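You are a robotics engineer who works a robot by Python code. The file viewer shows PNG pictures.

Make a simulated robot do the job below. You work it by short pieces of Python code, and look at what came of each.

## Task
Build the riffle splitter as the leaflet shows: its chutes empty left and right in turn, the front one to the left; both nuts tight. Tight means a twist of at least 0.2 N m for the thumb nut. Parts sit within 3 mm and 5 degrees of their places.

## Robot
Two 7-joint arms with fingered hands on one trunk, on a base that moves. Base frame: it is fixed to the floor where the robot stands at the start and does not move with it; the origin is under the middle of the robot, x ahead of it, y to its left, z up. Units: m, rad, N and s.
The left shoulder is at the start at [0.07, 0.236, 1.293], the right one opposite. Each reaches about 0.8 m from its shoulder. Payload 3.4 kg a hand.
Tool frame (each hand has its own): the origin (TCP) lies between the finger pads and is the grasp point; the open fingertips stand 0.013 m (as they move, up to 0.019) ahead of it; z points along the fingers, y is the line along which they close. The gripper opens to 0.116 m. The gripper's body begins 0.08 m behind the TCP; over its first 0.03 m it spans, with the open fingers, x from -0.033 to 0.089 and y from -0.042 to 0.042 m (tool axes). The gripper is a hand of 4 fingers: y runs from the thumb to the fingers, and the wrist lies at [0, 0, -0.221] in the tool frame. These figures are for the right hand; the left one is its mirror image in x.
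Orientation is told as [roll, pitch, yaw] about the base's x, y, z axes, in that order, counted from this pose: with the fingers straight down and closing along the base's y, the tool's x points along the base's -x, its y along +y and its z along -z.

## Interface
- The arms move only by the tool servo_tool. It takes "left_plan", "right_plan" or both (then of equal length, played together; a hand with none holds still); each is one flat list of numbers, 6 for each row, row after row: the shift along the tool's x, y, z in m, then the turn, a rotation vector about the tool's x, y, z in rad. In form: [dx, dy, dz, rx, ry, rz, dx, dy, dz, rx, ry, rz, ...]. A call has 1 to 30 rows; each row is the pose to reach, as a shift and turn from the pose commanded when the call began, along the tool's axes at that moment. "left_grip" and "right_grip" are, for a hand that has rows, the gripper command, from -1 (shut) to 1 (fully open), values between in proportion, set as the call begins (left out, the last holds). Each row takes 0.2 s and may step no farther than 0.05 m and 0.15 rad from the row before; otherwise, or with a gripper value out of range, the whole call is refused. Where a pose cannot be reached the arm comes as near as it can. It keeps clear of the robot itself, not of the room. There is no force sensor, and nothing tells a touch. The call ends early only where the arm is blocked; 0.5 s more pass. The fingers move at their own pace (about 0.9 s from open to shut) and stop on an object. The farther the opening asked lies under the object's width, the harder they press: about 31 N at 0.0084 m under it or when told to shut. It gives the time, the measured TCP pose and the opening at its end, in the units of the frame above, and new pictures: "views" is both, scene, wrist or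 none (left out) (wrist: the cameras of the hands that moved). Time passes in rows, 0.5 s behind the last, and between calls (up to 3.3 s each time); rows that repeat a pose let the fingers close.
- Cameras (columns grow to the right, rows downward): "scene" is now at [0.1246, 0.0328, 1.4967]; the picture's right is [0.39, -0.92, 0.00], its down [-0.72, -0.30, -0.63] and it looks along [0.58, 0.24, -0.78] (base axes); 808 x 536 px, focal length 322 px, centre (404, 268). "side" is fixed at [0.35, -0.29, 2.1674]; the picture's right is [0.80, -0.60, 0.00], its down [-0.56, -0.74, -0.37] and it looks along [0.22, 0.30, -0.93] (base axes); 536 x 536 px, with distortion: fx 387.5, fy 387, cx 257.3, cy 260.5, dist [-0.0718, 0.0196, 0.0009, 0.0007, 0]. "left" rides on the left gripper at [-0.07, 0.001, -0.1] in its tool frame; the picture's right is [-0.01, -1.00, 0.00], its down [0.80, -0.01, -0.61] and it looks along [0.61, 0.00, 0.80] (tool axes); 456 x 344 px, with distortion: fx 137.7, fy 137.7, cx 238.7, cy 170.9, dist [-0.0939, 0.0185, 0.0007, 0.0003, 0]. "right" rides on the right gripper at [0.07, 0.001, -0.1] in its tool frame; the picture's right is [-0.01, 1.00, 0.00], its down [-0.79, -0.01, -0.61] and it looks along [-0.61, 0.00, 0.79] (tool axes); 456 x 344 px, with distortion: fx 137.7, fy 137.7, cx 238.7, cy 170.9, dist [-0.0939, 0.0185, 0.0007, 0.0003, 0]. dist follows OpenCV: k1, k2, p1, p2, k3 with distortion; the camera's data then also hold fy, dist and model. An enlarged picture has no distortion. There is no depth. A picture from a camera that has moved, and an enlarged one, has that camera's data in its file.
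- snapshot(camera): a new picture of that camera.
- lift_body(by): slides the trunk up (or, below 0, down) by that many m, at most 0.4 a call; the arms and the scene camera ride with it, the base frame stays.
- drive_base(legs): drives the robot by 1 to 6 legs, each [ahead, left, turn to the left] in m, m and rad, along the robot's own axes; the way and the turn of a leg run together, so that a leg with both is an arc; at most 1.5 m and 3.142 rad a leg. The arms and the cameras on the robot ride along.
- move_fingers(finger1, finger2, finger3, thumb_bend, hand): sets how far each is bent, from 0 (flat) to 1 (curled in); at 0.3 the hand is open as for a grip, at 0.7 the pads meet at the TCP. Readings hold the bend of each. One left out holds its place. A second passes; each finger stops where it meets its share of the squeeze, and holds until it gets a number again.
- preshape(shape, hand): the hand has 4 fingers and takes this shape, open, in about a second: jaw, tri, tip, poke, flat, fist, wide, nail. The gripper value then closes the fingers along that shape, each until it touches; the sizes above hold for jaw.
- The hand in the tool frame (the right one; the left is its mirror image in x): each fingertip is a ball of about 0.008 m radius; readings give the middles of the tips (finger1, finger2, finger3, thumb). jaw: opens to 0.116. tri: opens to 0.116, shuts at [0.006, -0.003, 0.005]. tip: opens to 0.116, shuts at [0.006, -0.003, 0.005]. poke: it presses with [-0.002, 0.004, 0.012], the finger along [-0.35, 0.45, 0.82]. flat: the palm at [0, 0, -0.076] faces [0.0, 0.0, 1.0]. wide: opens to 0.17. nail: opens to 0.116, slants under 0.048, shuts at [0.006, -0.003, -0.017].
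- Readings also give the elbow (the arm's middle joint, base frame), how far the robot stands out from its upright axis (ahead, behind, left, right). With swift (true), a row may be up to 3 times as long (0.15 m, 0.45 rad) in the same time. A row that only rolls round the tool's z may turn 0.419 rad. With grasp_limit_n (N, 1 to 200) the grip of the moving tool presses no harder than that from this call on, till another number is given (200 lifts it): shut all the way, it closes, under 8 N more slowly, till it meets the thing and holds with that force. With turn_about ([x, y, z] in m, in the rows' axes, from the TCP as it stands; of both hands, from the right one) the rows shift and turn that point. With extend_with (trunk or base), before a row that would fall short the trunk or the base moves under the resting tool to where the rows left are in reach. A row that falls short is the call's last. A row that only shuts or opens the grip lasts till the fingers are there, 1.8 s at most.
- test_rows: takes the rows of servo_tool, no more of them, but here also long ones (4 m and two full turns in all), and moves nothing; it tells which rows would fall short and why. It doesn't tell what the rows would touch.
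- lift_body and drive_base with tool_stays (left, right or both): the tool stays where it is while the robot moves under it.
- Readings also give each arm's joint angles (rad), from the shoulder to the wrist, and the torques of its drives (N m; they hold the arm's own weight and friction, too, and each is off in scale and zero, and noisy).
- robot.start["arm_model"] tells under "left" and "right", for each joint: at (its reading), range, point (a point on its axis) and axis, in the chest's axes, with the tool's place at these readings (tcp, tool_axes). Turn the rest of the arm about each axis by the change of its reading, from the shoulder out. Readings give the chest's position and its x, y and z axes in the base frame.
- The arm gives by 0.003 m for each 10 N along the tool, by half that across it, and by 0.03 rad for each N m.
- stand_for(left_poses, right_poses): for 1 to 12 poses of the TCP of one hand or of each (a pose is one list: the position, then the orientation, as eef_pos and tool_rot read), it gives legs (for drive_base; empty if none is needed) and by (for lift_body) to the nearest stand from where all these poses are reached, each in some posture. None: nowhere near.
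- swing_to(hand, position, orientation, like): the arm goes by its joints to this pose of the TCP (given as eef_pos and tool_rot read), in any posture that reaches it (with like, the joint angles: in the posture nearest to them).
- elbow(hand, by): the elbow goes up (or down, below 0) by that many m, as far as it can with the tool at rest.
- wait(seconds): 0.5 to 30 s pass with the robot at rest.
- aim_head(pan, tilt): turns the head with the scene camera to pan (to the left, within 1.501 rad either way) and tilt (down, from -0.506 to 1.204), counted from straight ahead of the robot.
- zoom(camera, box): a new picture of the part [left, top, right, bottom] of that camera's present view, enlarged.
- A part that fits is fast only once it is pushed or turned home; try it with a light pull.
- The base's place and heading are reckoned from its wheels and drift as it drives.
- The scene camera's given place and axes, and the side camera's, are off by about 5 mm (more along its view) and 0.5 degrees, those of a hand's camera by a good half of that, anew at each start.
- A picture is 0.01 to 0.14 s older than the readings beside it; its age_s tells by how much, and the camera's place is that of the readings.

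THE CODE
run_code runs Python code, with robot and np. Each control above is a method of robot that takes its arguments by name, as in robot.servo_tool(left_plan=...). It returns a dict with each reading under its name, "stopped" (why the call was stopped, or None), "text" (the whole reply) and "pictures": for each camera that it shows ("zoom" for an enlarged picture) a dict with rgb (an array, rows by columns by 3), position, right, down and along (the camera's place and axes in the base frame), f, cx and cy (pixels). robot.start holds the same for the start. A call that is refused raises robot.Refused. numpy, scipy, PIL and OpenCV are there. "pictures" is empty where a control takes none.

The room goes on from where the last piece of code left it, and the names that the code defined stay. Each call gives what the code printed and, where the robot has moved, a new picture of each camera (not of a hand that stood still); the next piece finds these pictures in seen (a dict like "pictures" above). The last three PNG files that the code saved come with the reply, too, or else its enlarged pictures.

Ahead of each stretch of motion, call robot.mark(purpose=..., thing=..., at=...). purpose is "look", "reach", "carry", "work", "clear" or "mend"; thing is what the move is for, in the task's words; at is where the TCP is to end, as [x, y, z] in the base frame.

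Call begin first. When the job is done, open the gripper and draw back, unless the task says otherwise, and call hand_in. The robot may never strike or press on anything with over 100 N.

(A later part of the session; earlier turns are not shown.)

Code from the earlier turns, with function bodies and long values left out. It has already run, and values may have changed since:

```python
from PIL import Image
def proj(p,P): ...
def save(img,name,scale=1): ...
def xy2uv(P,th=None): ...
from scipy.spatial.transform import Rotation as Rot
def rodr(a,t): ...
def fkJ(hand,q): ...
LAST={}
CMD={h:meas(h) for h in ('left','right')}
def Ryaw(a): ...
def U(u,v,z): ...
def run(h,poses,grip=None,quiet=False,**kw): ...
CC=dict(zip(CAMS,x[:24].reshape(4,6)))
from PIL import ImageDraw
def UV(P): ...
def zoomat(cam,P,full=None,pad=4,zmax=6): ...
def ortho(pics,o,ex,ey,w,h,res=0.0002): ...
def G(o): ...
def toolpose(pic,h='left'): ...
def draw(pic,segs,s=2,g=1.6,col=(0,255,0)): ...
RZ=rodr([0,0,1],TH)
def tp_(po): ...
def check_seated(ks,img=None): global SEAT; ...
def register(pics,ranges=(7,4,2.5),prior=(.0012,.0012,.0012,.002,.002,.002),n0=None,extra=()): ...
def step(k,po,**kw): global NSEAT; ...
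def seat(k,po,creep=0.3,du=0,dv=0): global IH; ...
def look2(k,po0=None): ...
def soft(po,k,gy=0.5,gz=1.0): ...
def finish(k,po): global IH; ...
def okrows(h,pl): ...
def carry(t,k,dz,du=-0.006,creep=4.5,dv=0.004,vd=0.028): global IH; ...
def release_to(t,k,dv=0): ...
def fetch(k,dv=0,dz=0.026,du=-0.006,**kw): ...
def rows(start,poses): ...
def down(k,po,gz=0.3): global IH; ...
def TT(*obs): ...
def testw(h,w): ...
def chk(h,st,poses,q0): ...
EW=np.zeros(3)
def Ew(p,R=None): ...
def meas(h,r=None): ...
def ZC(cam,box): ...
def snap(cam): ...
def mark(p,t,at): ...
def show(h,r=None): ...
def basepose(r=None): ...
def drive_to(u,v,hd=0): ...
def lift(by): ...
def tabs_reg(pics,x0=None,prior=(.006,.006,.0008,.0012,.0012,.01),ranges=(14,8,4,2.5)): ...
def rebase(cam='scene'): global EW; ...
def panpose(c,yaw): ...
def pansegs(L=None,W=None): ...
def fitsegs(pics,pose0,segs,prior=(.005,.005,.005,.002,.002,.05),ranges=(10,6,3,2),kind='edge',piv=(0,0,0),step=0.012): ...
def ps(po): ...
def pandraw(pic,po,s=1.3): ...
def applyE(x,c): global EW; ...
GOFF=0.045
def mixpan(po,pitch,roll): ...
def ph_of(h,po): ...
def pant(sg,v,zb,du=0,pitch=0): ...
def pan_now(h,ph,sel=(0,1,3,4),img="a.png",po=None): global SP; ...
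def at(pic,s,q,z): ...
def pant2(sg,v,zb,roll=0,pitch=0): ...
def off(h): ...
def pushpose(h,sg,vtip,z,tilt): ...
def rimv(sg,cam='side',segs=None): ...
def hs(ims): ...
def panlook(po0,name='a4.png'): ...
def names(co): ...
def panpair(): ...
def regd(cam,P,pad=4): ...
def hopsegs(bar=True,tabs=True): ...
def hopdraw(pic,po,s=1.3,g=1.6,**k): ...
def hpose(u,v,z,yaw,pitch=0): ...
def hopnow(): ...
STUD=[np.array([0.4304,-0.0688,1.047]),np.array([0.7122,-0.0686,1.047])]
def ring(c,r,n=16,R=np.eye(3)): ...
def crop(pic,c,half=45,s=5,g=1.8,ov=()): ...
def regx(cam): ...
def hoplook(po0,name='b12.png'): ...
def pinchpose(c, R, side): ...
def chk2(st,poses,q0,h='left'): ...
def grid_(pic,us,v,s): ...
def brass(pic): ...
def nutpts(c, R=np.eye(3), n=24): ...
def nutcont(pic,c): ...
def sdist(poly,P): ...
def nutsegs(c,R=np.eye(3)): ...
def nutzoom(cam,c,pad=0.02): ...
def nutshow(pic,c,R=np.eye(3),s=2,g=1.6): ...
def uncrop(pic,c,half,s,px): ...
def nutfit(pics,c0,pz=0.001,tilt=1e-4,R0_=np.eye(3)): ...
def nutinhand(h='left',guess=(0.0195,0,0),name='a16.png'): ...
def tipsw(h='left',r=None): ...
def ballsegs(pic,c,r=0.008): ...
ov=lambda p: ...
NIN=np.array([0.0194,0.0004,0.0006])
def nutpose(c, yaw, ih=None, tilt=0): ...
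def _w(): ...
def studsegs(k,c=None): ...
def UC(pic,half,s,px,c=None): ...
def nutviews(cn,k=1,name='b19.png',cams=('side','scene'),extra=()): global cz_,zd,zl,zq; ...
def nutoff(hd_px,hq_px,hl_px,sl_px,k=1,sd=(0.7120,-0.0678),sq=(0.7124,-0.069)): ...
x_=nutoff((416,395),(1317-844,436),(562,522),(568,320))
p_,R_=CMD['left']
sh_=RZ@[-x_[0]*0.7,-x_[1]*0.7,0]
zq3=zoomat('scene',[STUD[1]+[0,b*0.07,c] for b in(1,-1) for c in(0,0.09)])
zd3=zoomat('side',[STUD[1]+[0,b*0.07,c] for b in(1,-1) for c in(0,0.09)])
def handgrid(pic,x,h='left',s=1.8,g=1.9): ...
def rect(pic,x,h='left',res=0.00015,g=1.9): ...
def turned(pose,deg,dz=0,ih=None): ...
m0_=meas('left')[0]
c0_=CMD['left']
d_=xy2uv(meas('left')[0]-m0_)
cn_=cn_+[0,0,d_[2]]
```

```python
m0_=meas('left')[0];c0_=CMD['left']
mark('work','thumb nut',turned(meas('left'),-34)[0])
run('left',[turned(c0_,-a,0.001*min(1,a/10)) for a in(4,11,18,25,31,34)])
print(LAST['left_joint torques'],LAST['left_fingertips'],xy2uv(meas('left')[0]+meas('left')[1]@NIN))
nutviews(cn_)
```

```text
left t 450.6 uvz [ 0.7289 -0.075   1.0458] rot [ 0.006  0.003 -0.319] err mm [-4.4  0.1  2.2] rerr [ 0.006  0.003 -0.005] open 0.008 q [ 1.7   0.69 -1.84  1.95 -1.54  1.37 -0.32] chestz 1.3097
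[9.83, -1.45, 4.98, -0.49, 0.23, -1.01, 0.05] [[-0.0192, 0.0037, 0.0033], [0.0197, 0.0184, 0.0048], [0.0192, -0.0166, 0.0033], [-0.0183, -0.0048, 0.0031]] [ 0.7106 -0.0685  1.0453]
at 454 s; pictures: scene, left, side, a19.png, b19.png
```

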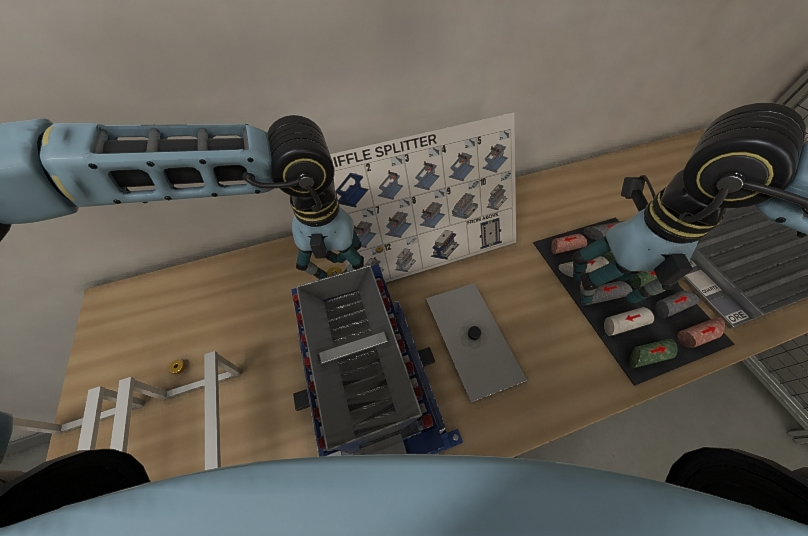

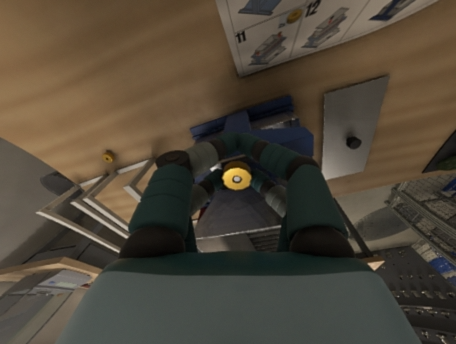

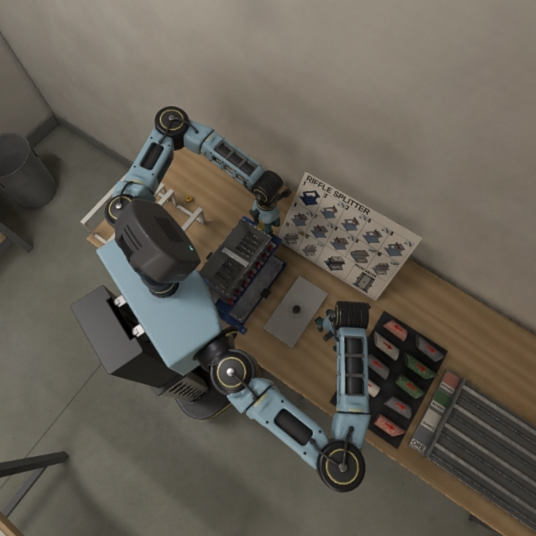

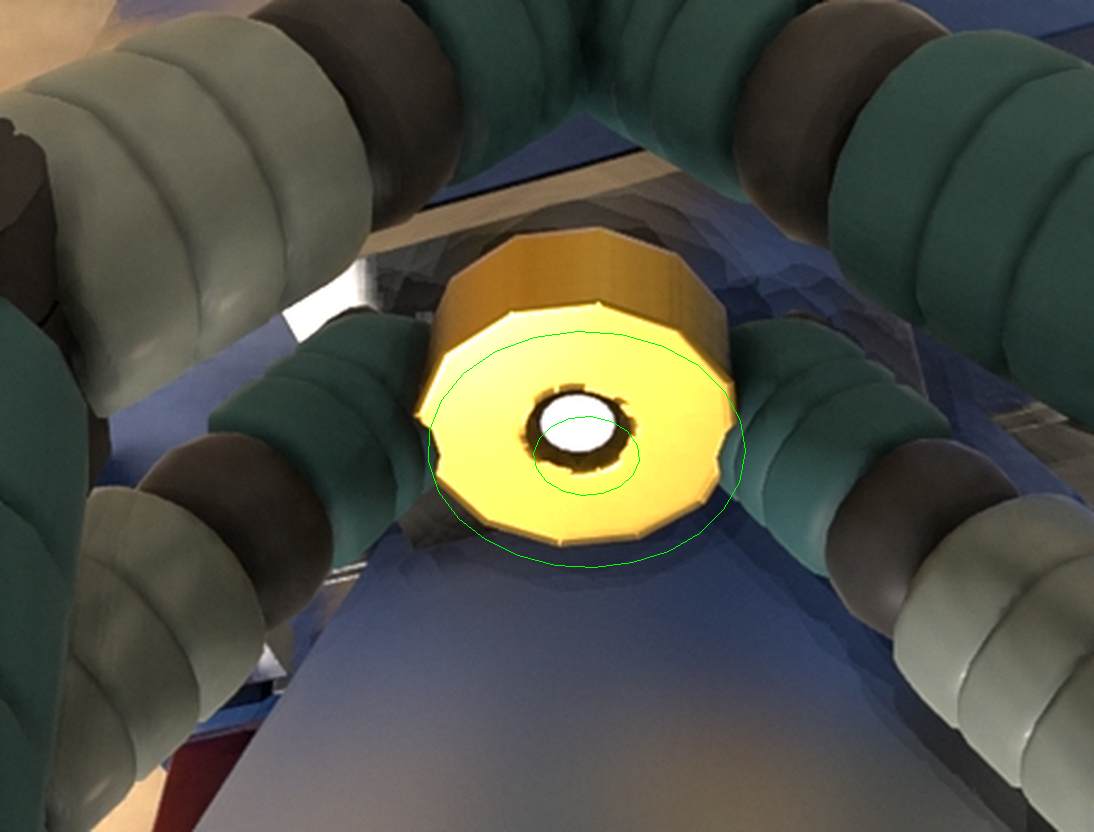

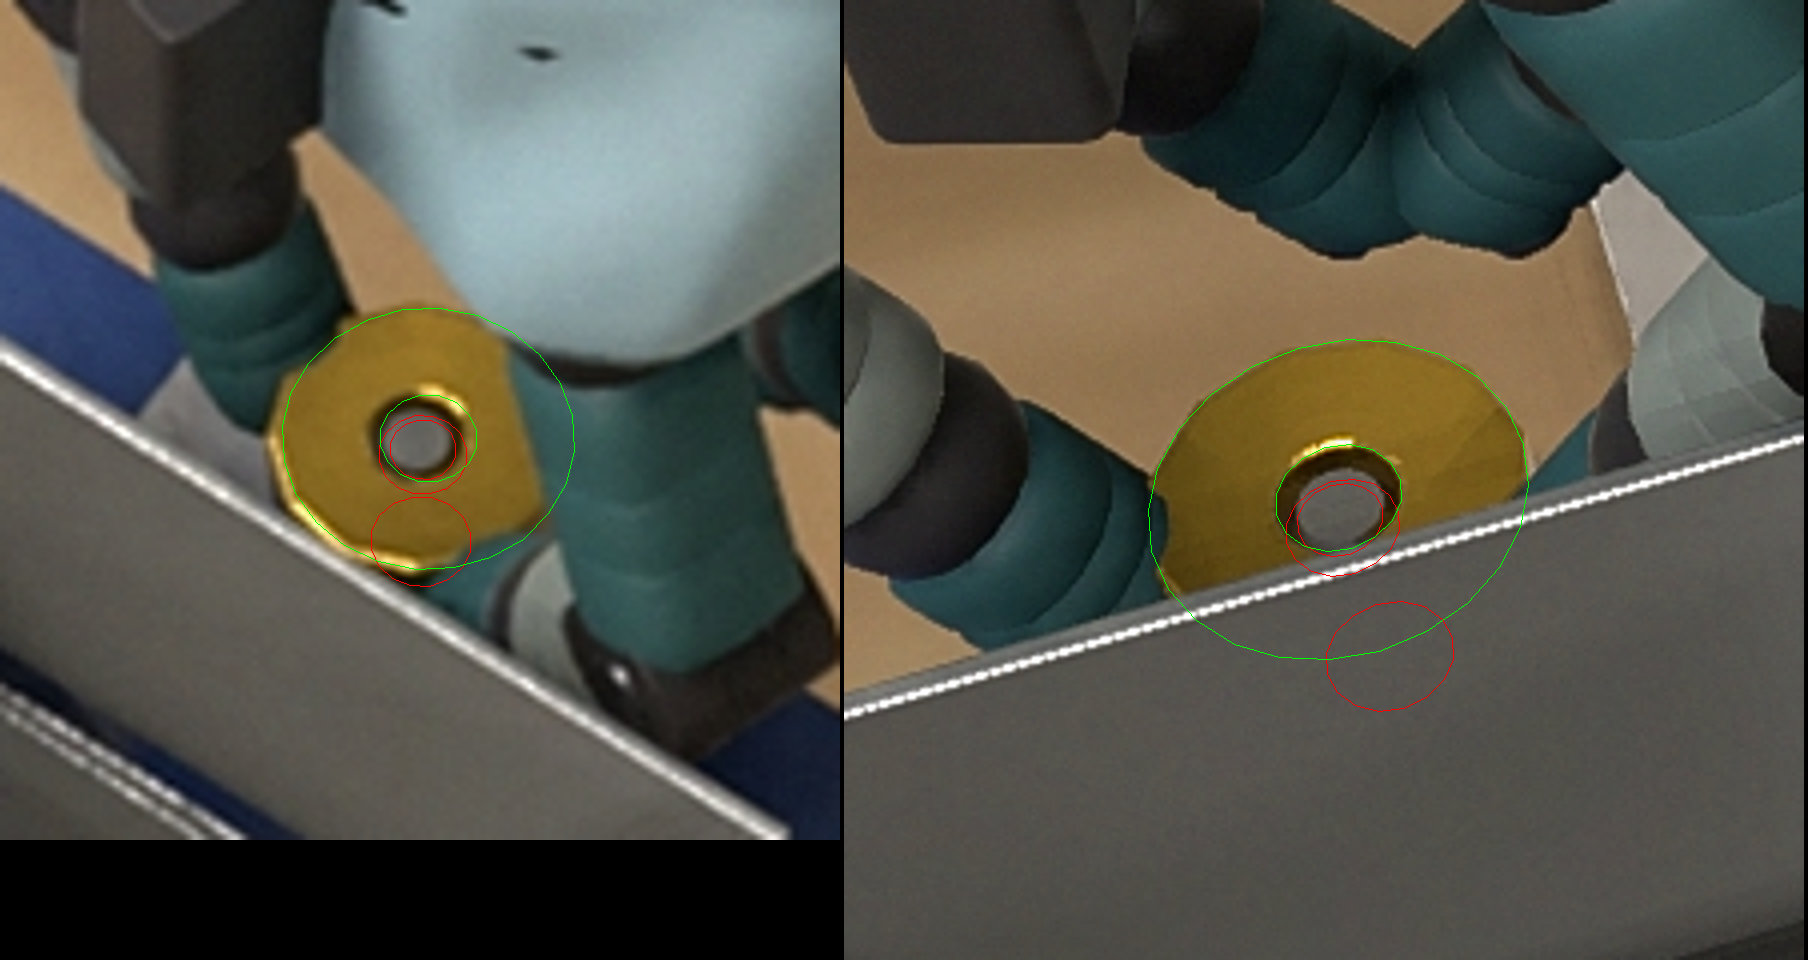

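```python
from scipy.interpolate import CubicSpline
def loop_ab(t,press=0.0):
    """hand offset (a: away from the wall, b: sideways, z) at phase t (0..1); clockwise stroking"""
    K=np.array([[0,-15.5,0,0.5],[0.085,-14,-8.8,0.5],[0.165,-7.5,-8.6,0.3],[0.25,0,-7.6,0],[0.335,7.5,-8.6,-0.3],[0.415,14,-8.8,-0.5]],float)
    K[1:,2]-=press*1000
    K2=K.copy();K2[:,0]+=0.5;K2[:,1:3]*=-1;K=np.r_[K,K2,[[1,*K[0,1:]]]]
    return CubicSpline(K[:,0],K[:,1:]/1000,bc_type='periodic')(t%1)
SP=dict(axis=np.array([0.7108,-0.0683]),sg=+1,pair=np.array([0.0190,0,0.0047]),o=RZ@[0.0042,0.0008,-0.0024],yaw=0.0)
def spinpose(t,zb,press=0.0,yaw=0):
    a,b,z=loop_ab(t,press)*[SP['sg'],SP['sg'],1];R=Ryaw(SP['yaw']+np.radians(yaw))
    return (U(SP['axis'][0]+a,SP['axis'][1]+b,zb+z)+SP['o']-R@SP['pair'],R)
def midpose(zb,yaw=0,a=0):
    R=Ryaw(SP['yaw']+np.radians(yaw));return (U(SP['axis'][0]+a*SP['sg'],SP['axis'][1],zb)+SP['o']-R@SP['pair'],R)
zb_=1.0440
rows_=[CMD['left']]*2+[midpose(zb_-0.001,-11),midpose(zb_,-4,-0.004),midpose(zb_,0,-0.011)]+[spinpose(k/12,zb_) for k in range(25)]
okrows('left',rows_)
mark('work','thumb nut',rows_[-1][0]-SP['o'])
run('left',rows_,grip=G(0.032))
print(LAST['left_joint torques'],LAST['left_fingertips'],xy2uv(meas('left')[0]+meas('left')[1]@SP['pair']))
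nutviews(cn_)
```

```text
left t 463.4 uvz [ 0.7127 -0.0667  1.0502] rot [ 0.003  0.003 -0.   ] err mm [-5.8  0.8  3.4] rerr [ 0.002  0.004 -0.   ] open 0.032 q [ 1.7   0.73 -1.83  2.03 -1.56  1.38  0.04] chestz 1.3103
[10.45, -0.67, 4.98, -0.14, 0.48, -0.16, 0.02] [[-0.0192, 0.0236, 0.005], [0.019, 0.0237, 0.0056], [0.0195, -0.0247, 0.0049], [-0.0195, -0.024, 0.0045]] [ 0.6937 -0.0667  1.0456]
at 463 s; pictures: scene, left, side, a19.png, b19.png
```

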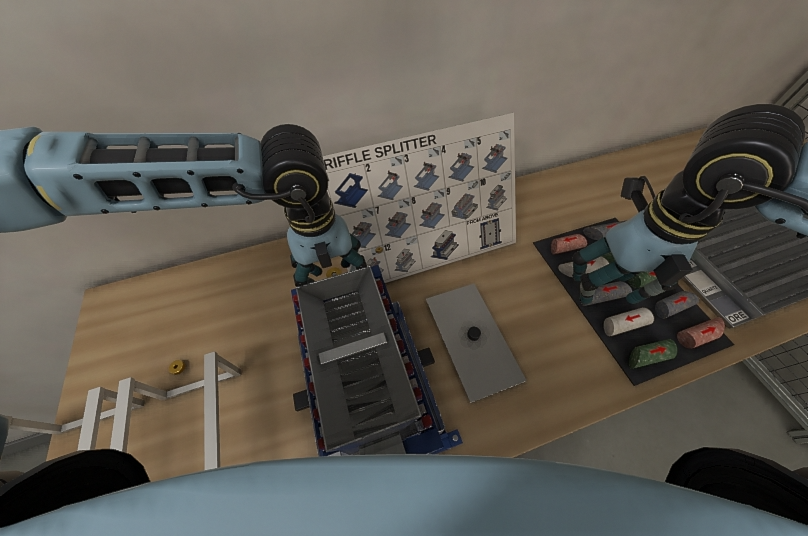

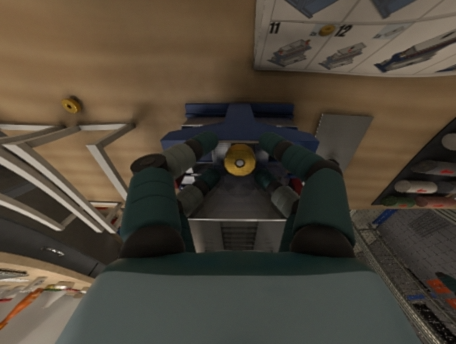

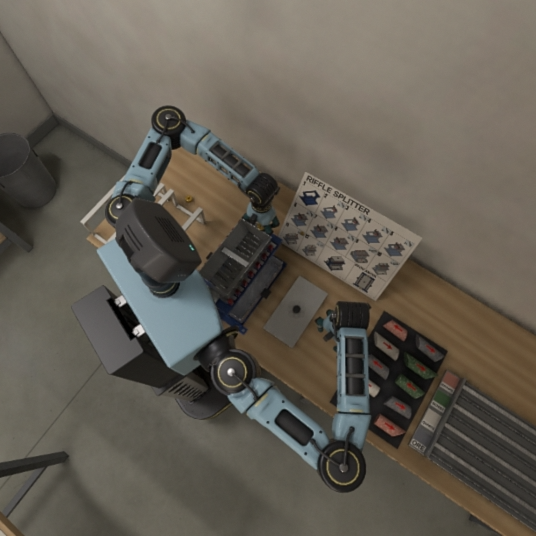

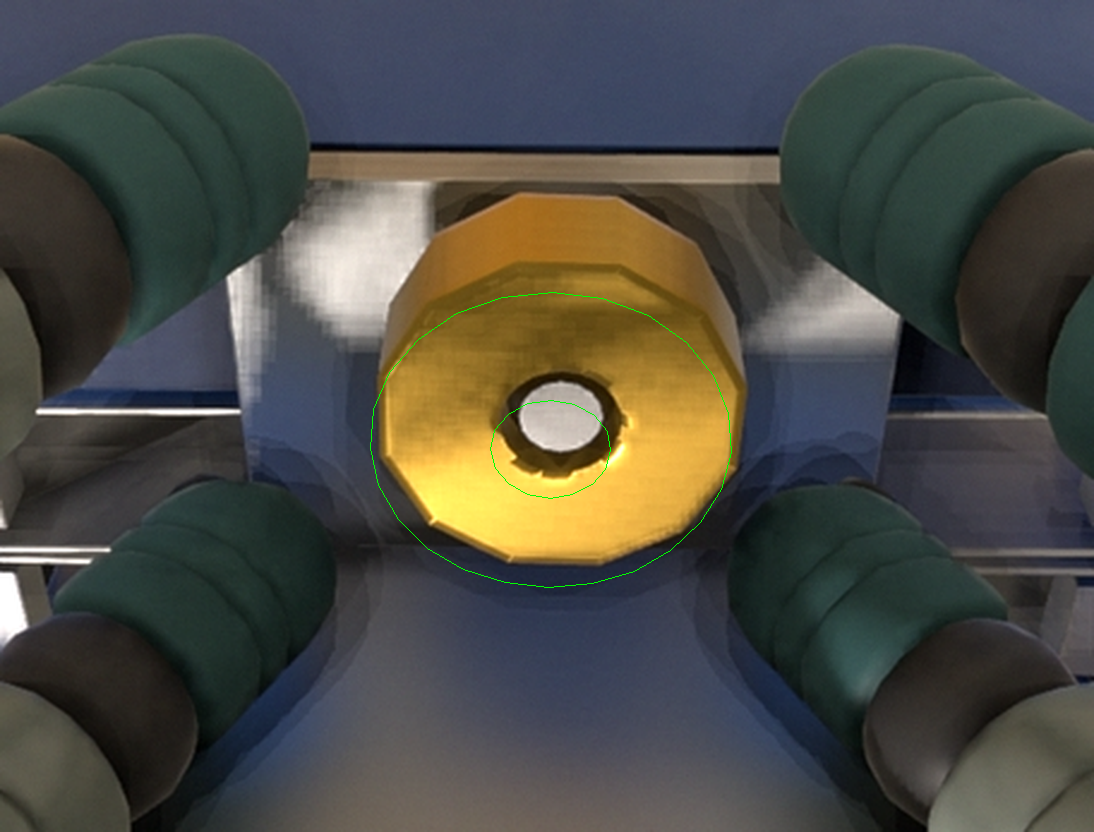

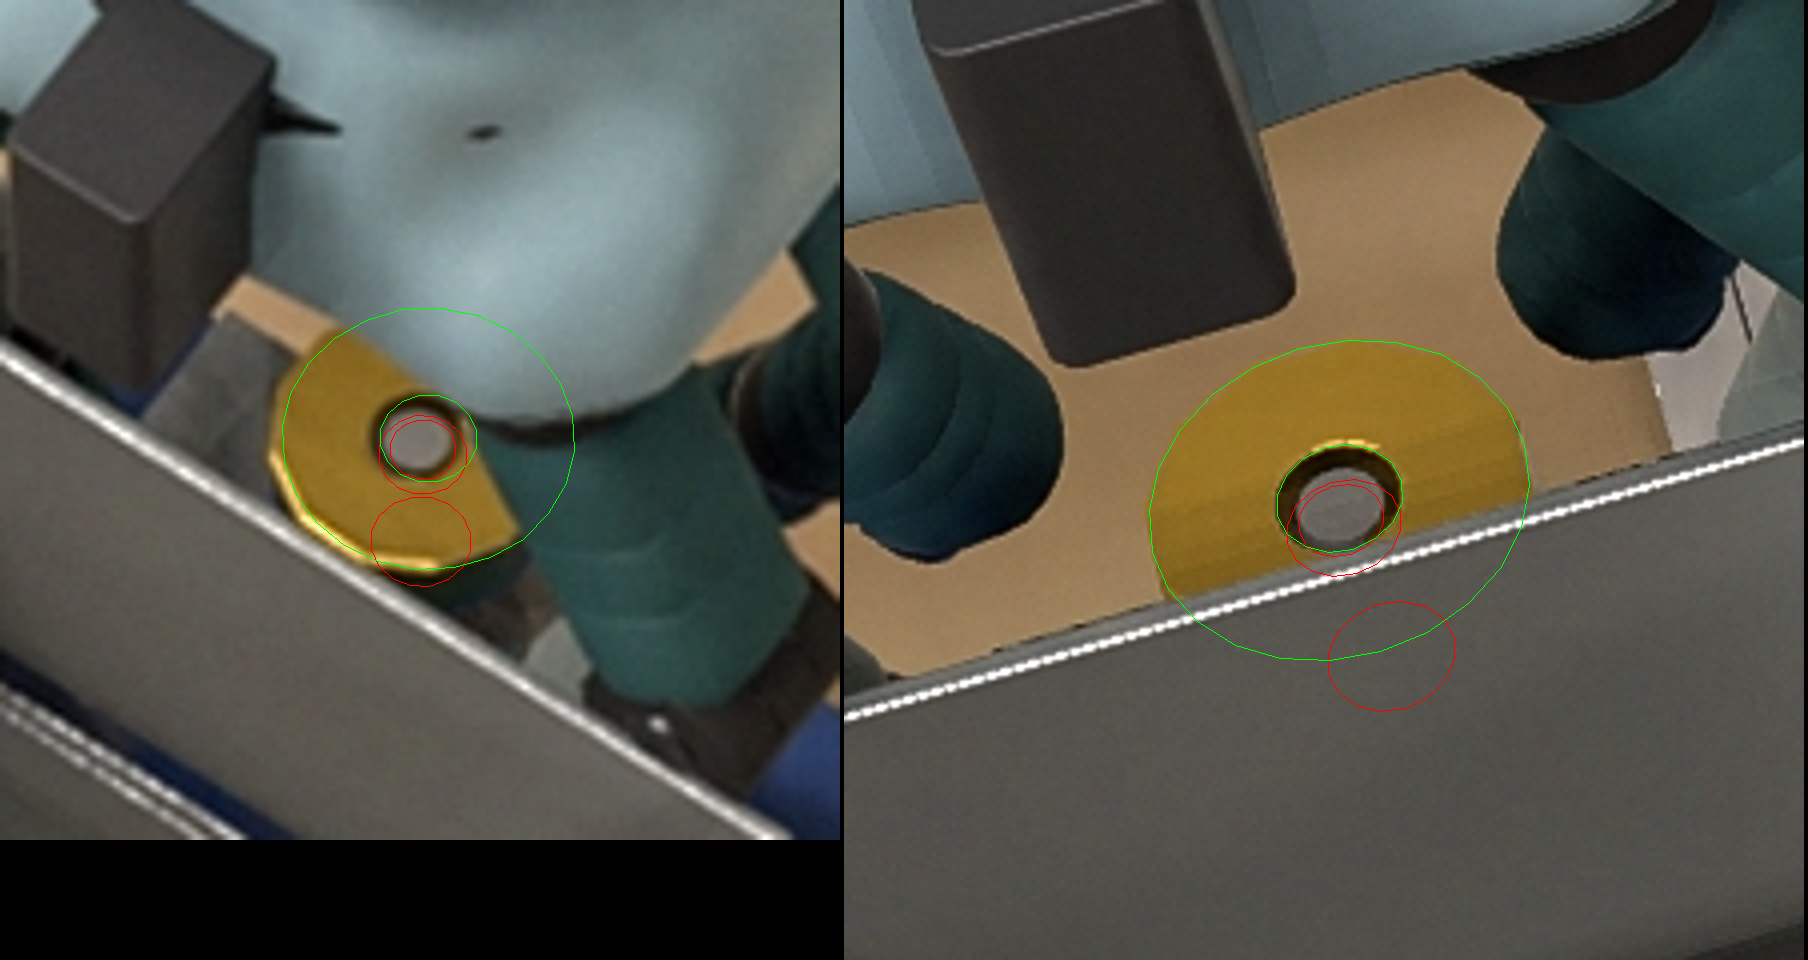

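```python
pr_=snap('right');print(proj(pr_,UV([STUD[1]])))
zr=zoomat('right',[STUD[1]+[0,0,-0.01]]);save(np.clip(zr['rgb']*2.0,0,255),'a21.png',2.4)
pl_=snap('left');save(np.clip(pl_['rgb']*1.5,0,255),'b21.png',2.4)
a_=ZC('scene',[415,215,475,270]);b_=ZC('left',[255,0,400,75])
save(hs([np.clip(a_['rgb']*1.8,0,255).astype(np.uint8),np.array(Image.fromarray(np.clip(b_['rgb']*1.6,0,255).astype(np.uint8)).resize((1000,754),Image.LANCZOS))]),'c21.png')
```

```text
[[-523.9086   36.0235]]
at 463 s; pictures: a21.png, b21.png, c21.png
```

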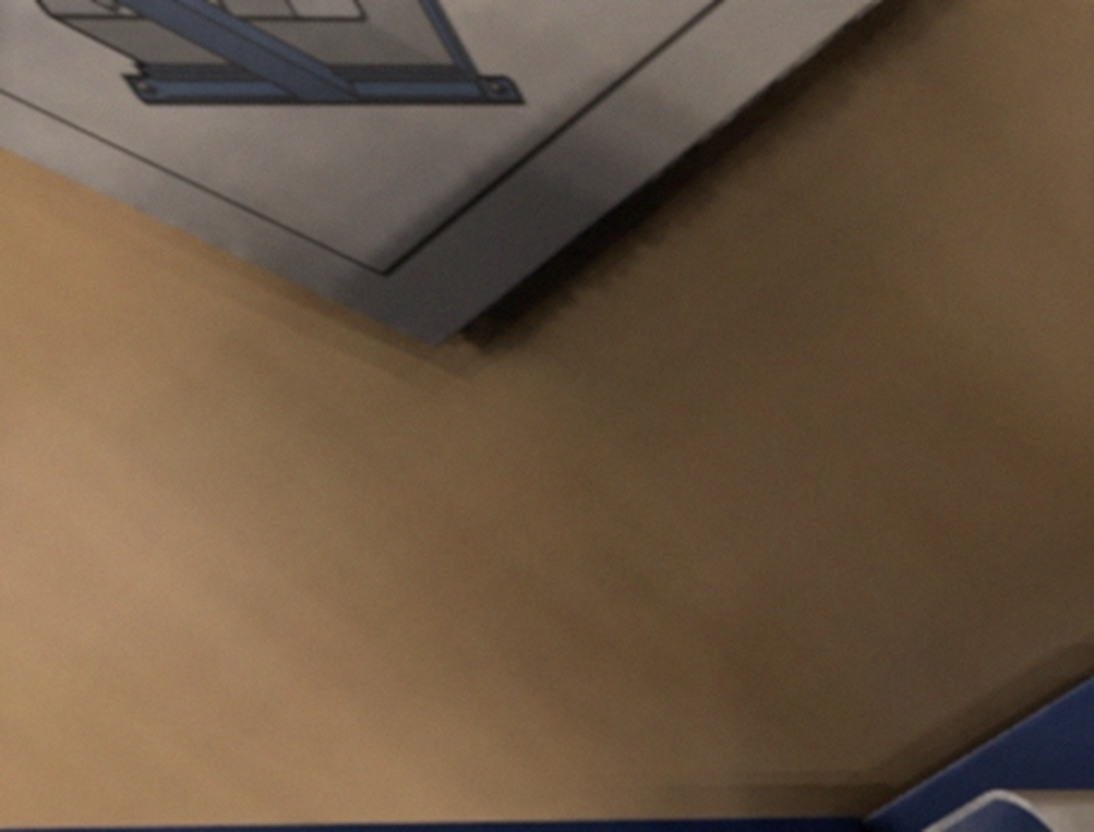

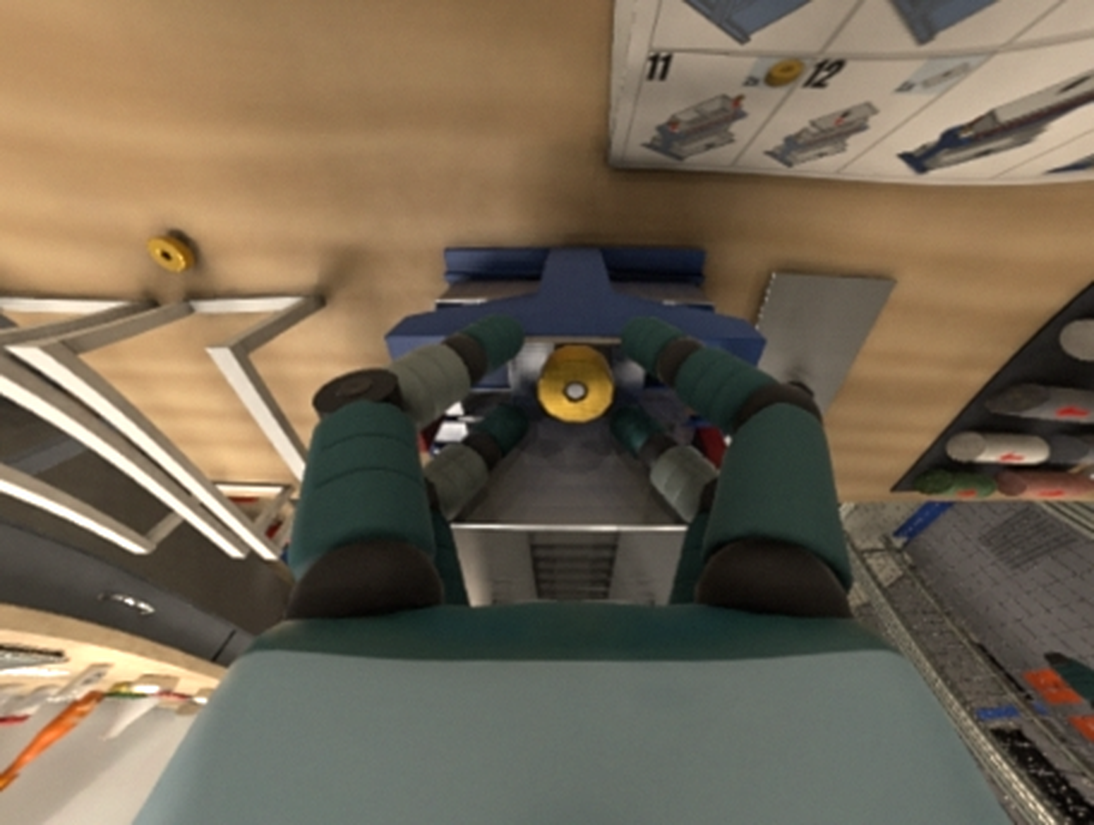

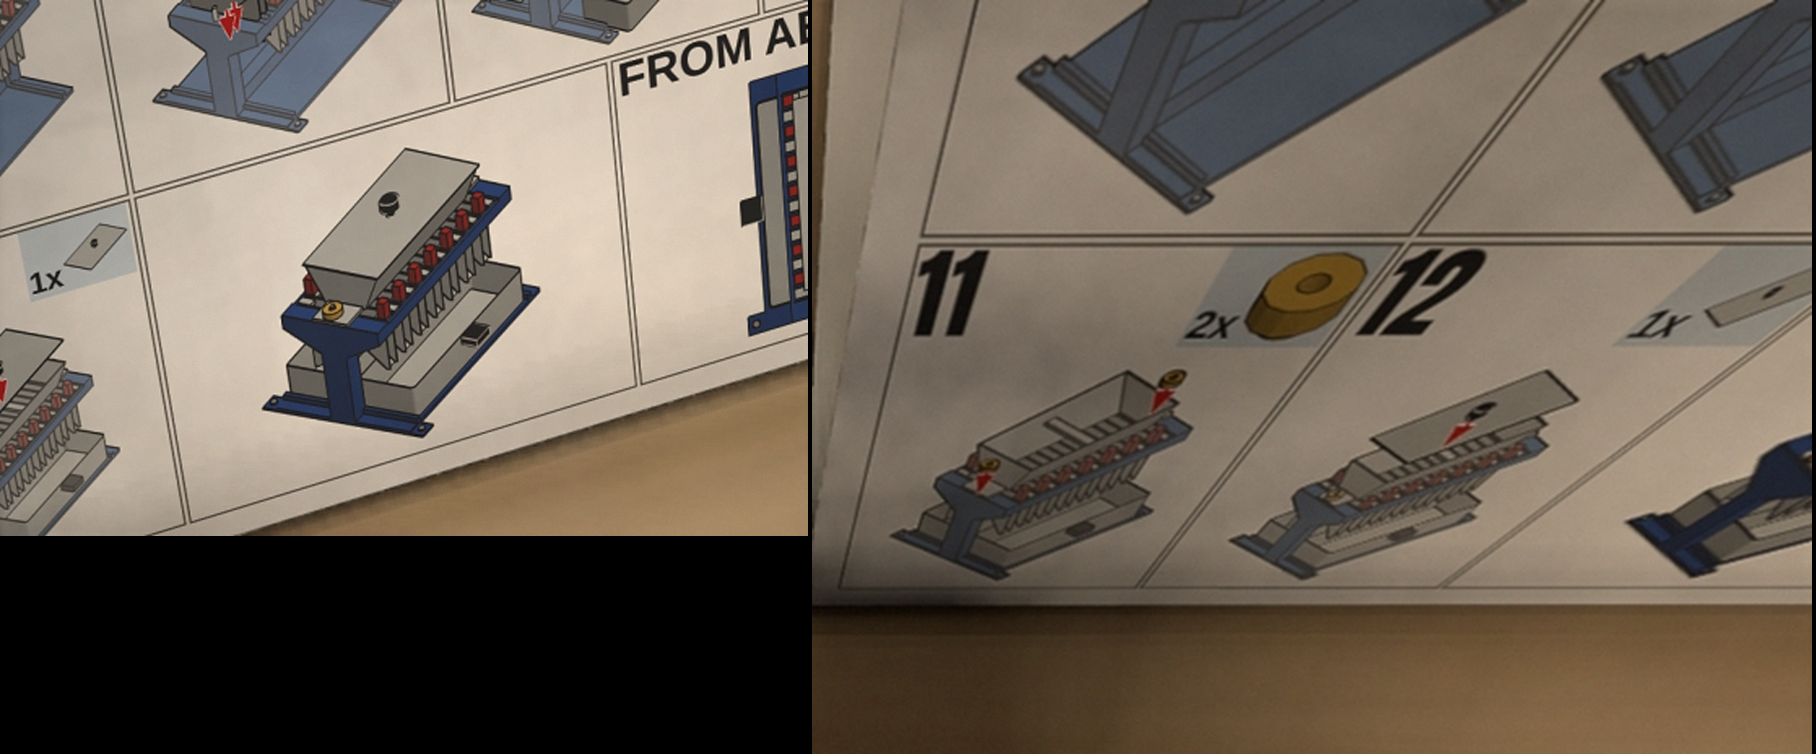

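```python
from scipy.ndimage import map_coordinates,gaussian_filter
from scipy.optimize import minimize
def gon(c,phi,ra=0.01295,m=5):
    a=np.radians(phi+30*np.arange(12));n=np.c_[np.cos(a),np.sin(a),0*a];t=np.c_[-np.sin(a),np.cos(a),0*a]
    s=np.linspace(-1,1,m)*0.0028;P=(c+ra*n[:,None]+s[None,:,None]*t[:,None]).reshape(-1,3);return P,np.repeat(n,m,0)
def nutangle(pic,c0,free_r=False):
    I=gaussian_filter(pic['rgb'].astype(float),(0.8,0.8,0));I=np.log(I+15)
    def samp(P):
        q=proj(pic,UV(P));return np.stack([map_coordinates(I[...,k],[q[:,1],q[:,0]],order=1,mode='nearest') for k in range(3)],1)
    def sc(x,d=0.0003):
        P,n=gon(c0+[x[0]/1000,x[1]/1000,0],x[2],x[3]/1000);return -np.minimum(np.linalg.norm(samp(P+d*n)-samp(P-d*n),axis=1),0.6).mean()
    best=min(((sc([a,b,f,13.0],0.0005),a,b,f) for a in np.arange(-4,4.1,0.5) for b in np.arange(-4,4.1,0.5) for f in(0,10,20)))
    out=[]
    for f in(0,7.5,15,22.5):
        x0=np.array([best[1],best[2],f,13.0]);r=minimize(sc,x0,method='Nelder-Mead',options=dict(initial_simplex=np.r_[[x0],x0+np.diag([.3,.3,4,.15])],xatol=0.02,fatol=1e-5));out.append((r.fun,r.x))
    f,x=min(out,key=lambda t:t[0]);return c0+[x[0]/1000,x[1]/1000,0],x[2]%30,x[3],-f
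def studtop(pic,c0):
    I=gaussian_filter(pic['rgb'].astype(float),(0.8,0.8,0));I=np.log(I[...,2]+10);a=np.linspace(0,2*np.pi,36,endpoint=False);n=np.c_[np.cos(a),np.sin(a),0*a]
    def samp(P):
        q=proj(pic,UV(P));return map_coordinates(I,[q[:,1],q[:,0]],order=1,mode='nearest')
    def sc(x): c=c0+[x[0]/1000,x[1]/1000,0];return -np.minimum(samp(c+0.0027*n)-samp(c+0.0034*n),0.8).mean()
    b=min((sc([a_,b_]),a_,b_) for a_ in np.arange(-4,4.1,0.4) for b_ in np.arange(-4,4.1,0.4));x0=np.array(b[1:])
    r=minimize(sc,x0,method='Nelder-Mead',options=dict(initial_simplex=np.r_[[x0],x0+np.eye(2)*.3]));return c0+[r.x[0]/1000,r.x[1]/1000,0],-r.fun
def gauge(k=1,z=1.049,name='a22.png',h='left'):
    pic=zoomat(h,[STUD[k]+[a*0.024,b*0.024,c] for a in(1,-1) for b in(1,-1) for c in(-0.012,0.012)])
    s,qs=studtop(pic,STUD[k]+GOFF[k]);cam=xy2uv(pic['position'])
    c,phi,ra,q=nutangle(pic,np.array([s[0],s[1],z]))
    d=(cam-c);t=-((c-s)[:2]@d[:2])/(d[:2]@d[:2]);cz=c+t*d
    print('nut angle %.1f  top over stud top %.2f mm  side off %.2f  r %.2f q %.2f %.2f'%(phi,(cz[2]-1.047)*1000,np.linalg.norm((cz-s)[:2])*1000,ra,q,qs),'stud',s.round(4))
    V=[c+ra/1000/np.cos(np.pi/12)*np.array([np.cos(a),np.sin(a),0]) for a in np.radians(phi+15+30*np.arange(13))]
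    im=draw(pic,list(zip(V[:-1],V[1:]))+ring(s,0.003),1.6,1.4)
    if name: save(im,name)
    return phi,cz[2]-1.047,im
GOFF=[np.zeros(3),np.array([0.002,-0.001,0])]
g_=gauge()
save(np.clip(a_['rgb'][270:350,280:390]*1.8,0,255),'b22.png',9)
```

```text
nut angle 28.8  top over stud top 1.06 mm  side off 0.13  r 13.28 q 0.55 0.80 stud [ 0.7138 -0.0696  1.047 ]
at 463 s; pictures: a22.png, b22.png
```

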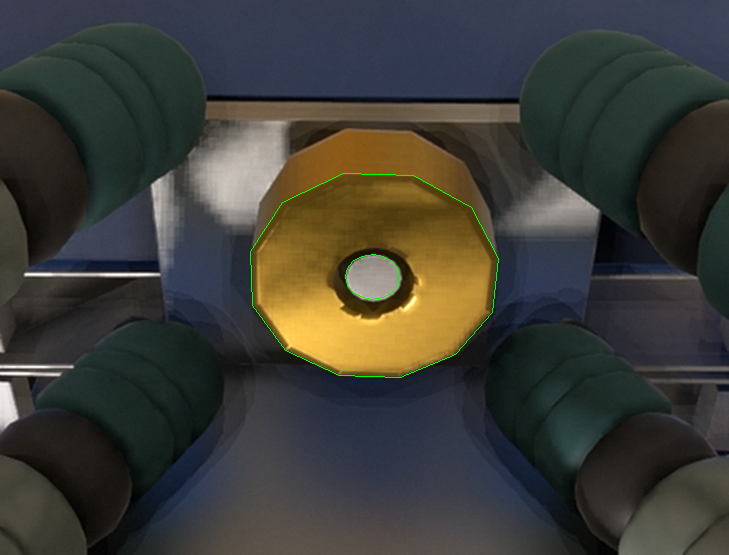

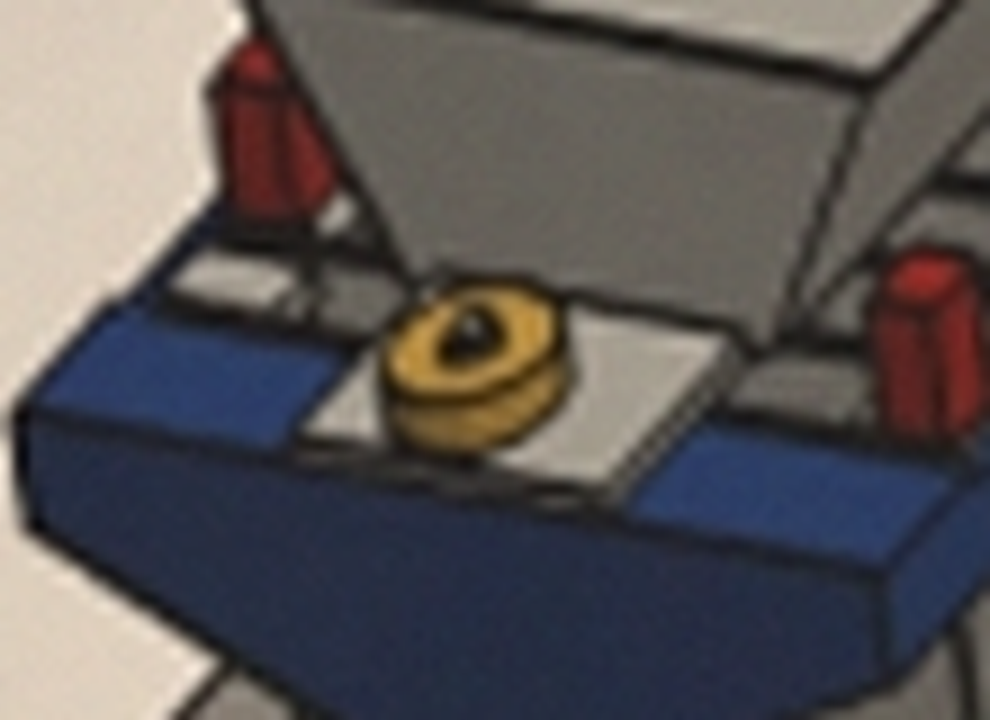

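```python
ims_=[]
for ts in([0.06,0.11,0.14],[0.17],[0.20]):
    run('left',[spinpose(t,zb_) for t in ts],quiet=True)
    print((xy2uv(meas('left')[0]+meas('left')[1]@SP['pair'])[:2]-SP['axis']).round(4),(loop_ab(ts[-1])[:2]).round(4),LAST['left_fingertips'][1:3])
    ims_.append(gauge(name=None)[2][100:500,80:700])
save(hs(ims_),'a22.png')
```

```text
[-0.0112 -0.0081] [-0.0098 -0.0092] [[0.019, 0.0237, 0.0056], [0.0195, -0.0247, 0.0049]]
nut angle 27.9  top over stud top 0.65 mm  side off 0.00  r 13.26 q 0.56 0.80 stud [ 0.7142 -0.0692  1.047 ]
[-0.0084 -0.0075] [-0.007  -0.0085] [[0.0184, 0.0246, 0.0049], [0.0195, -0.0247, 0.0049]]
nut angle 28.2  top over stud top 1.15 mm  side off 0.03  r 12.93 q 0.59 0.80 stud [ 0.7138 -0.07    1.047 ]
[-0.0048 -0.0051] [-0.0043 -0.008 ] [[0.0184, 0.0246, 0.0049], [0.0195, -0.0247, 0.0049]]
nut angle 29.4  top over stud top 1.18 mm  side off 0.10  r 13.03 q 0.60 0.80 stud [ 0.7134 -0.0692  1.047 ]
at 467 s; pictures: scene, left, side, a22.png
```

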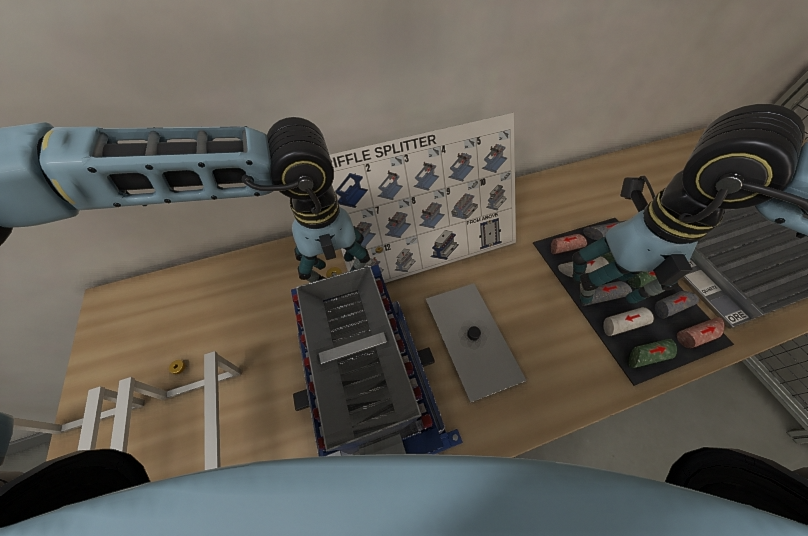

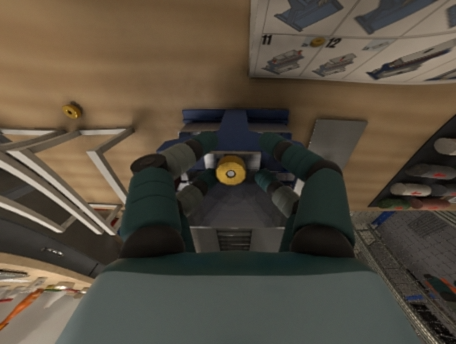

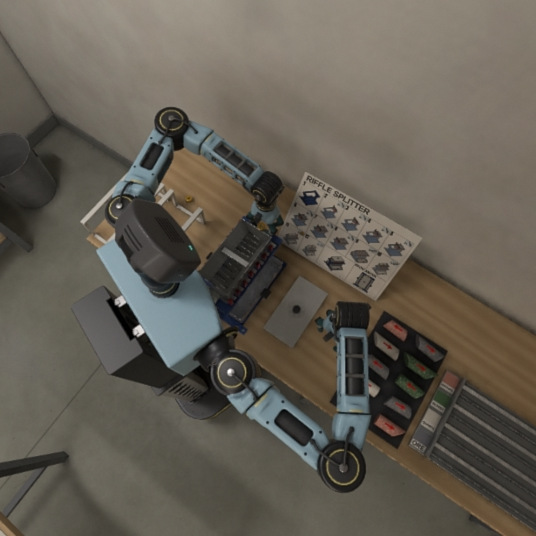

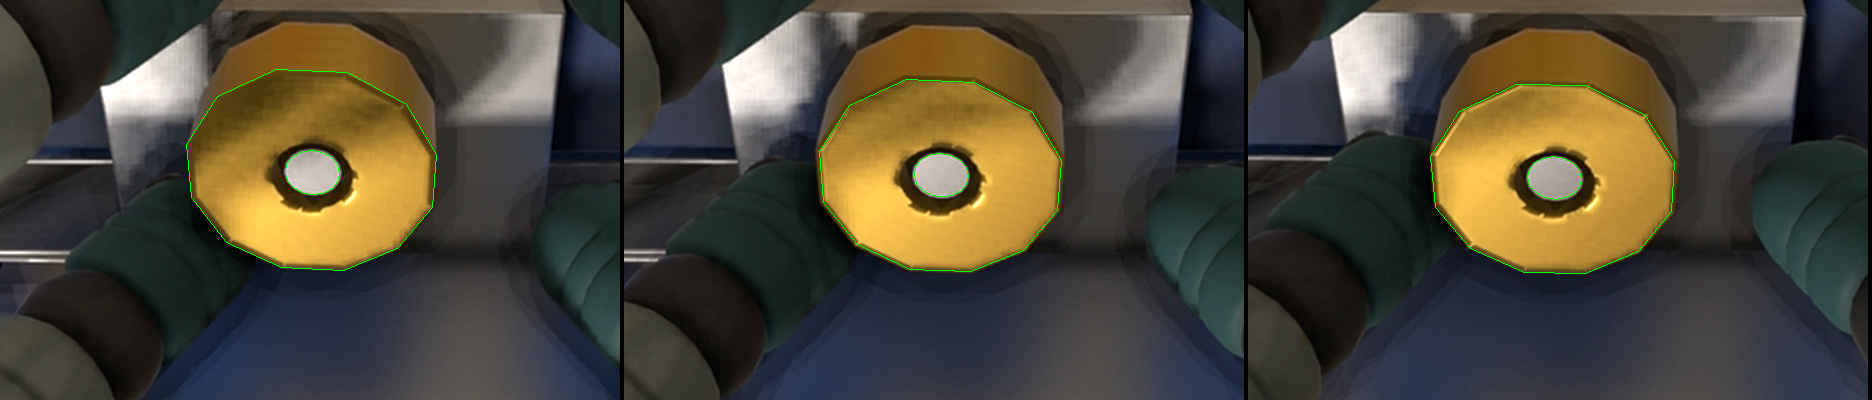

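```python
print(LAST['left_joint torques']);show('left')
def wrench_cols(h='left'):
    q=np.array(LAST[h+'_joint angles']);t,Rt,J,P=fkJ(h,q);return J
J_=wrench_cols(); print(J_.round(3))
```

```text
[11.12, -0.11, 5.47, -1.21, -0.18, -0.22, 0.05]
left t 466.6 uvz [ 0.725  -0.0735  1.0491] rot [ 0.003  0.002 -0.001] err mm [-4.7  2.   2.6] rerr [ 0.002  0.003 -0.001] open 0.0328 q [ 1.69  0.7  -1.82  1.97 -1.56  1.38  0.01] chestz 1.3102
[[ 0.26   0.117  0.157 -0.321 -0.207 -0.069 -0.   ]
 [-0.001  0.313 -0.229 -0.13  -0.068  0.21   0.   ]
 [ 0.346  0.014  0.313 -0.01  -0.001  0.001  0.   ]
 [ 0.    -0.023 -0.152 -0.009 -0.061  0.19  -0.   ]
 [-0.2   -0.    -0.129  0.038  0.186  0.062 -0.001]
 [-0.     0.199 -0.018 -0.196  0.039  0.     0.2  ]]
at 467 s; pictures: none, as the robot has not moved
```

```python
ims_=[]
for ts in([0.215,0.225],[0.255],[0.285]):
    run('left',[spinpose(t,zb_,0.004) for t in ts],quiet=True)
    print((xy2uv(meas('left')[0]+meas('left')[1]@SP['pair'])[:2]-SP['axis']).round(4),(loop_ab(ts[-1],0.004)[:2]).round(4),LAST['left_fingertips'][1:3],LAST['left_joint torques'])
    ims_.append(gauge(name=None)[2][100:500,80:700])
save(hs(ims_),'a22.png')
```

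```text
[-0.0045 -0.0095] [-0.0022 -0.0117] [[0.019, 0.0262, 0.005], [0.0195, -0.0247, 0.0049]] [11.94, 0.08, 6.08, -1.1, -0.33, -0.75, 0.12]
nut angle 27.4  top over stud top 1.24 mm  side off 0.33  r 12.92 q 0.60 0.80 stud [ 0.7134 -0.0696  1.047 ]
[-0.0028 -0.0084] [ 0.0004 -0.0116] [[0.0193, 0.0262, 0.0052], [0.0195, -0.0247, 0.0049]] [13.0, 0.25, 6.67, -1.66, -0.75, -1.03, 0.1]
nut angle 0.9  top over stud top 1.22 mm  side off 0.13  r 13.03 q 0.60 0.80 stud [ 0.7125 -0.068   1.047 ]
[ 0.0006 -0.0074] [ 0.003  -0.0117] [[0.02, 0.0252, 0.0053], [0.0195, -0.0247, 0.0049]] [12.79, -1.07, 7.18, -1.96, -0.78, -1.38, 0.11]
nut angle 16.9  top over stud top 0.96 mm  side off 0.07  r 13.02 q 0.60 0.80 stud [ 0.7131 -0.0684  1.047 ]
at 469 s; pictures: scene, left, side, a22.png
```

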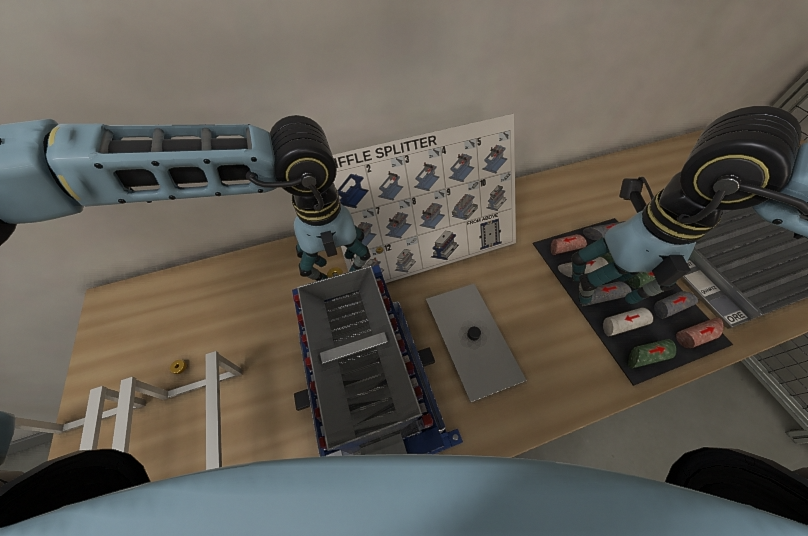

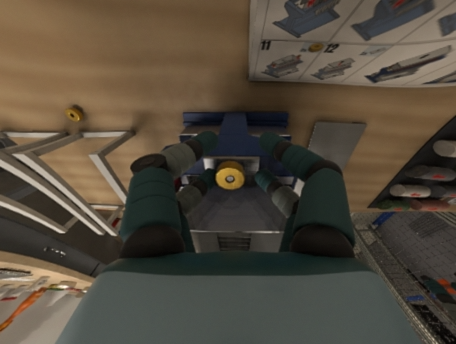

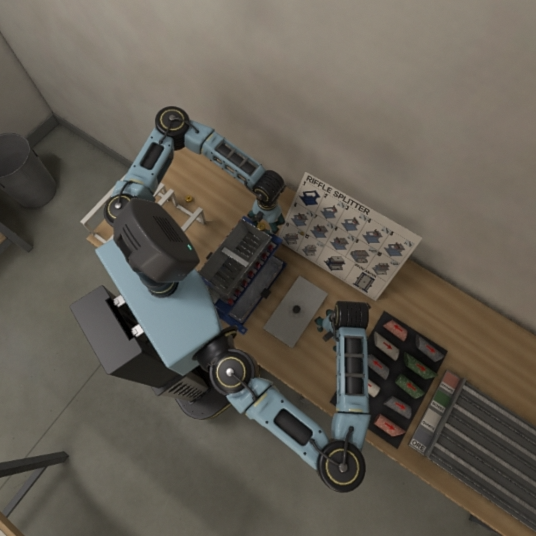

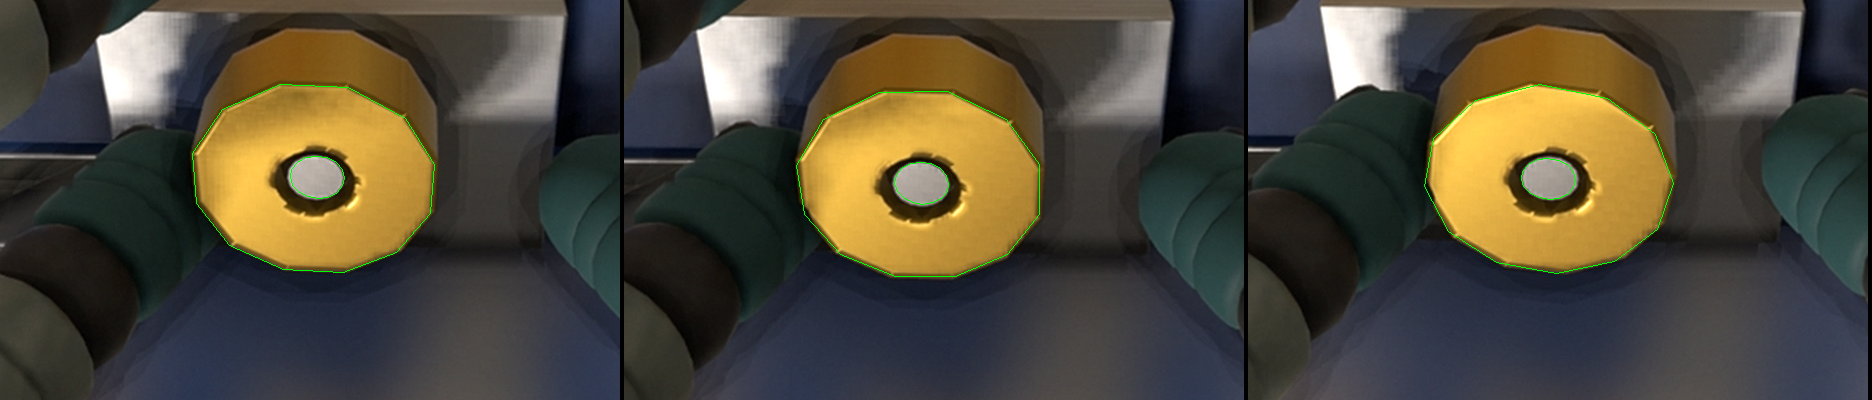

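```python
pl_=snap('left');tp=toolpose(pl_,'left');print(xy2uv(tp[0]),xy2uv(meas('left')[0]),Rot.from_matrix(tp[1]@meas('left')[1].T).as_rotvec())
zl=ZC('left',[185,110,290,215]);tp=toolpose(zl,'left');print(xy2uv(tp[0]))
T2_=tipsw()
save(draw(zl,sum([ballsegs(zl,t) for t in T2_],[]),2.2,1.8,(255,255,0)),'b17.png')
print(CC['left'],EW)
```

```text
[ 0.7317 -0.0756  1.0493] [ 0.7305 -0.0758  1.0485] [ 0.0013  0.0019 -0.0006]
[ 0.7317 -0.0756  1.0493]
[ 0.0013  0.001   0.0049 -0.0014  0.0014 -0.0026] [ 0.006   0.0024 -0.0044]
at 469 s; pictures: b17.png
```

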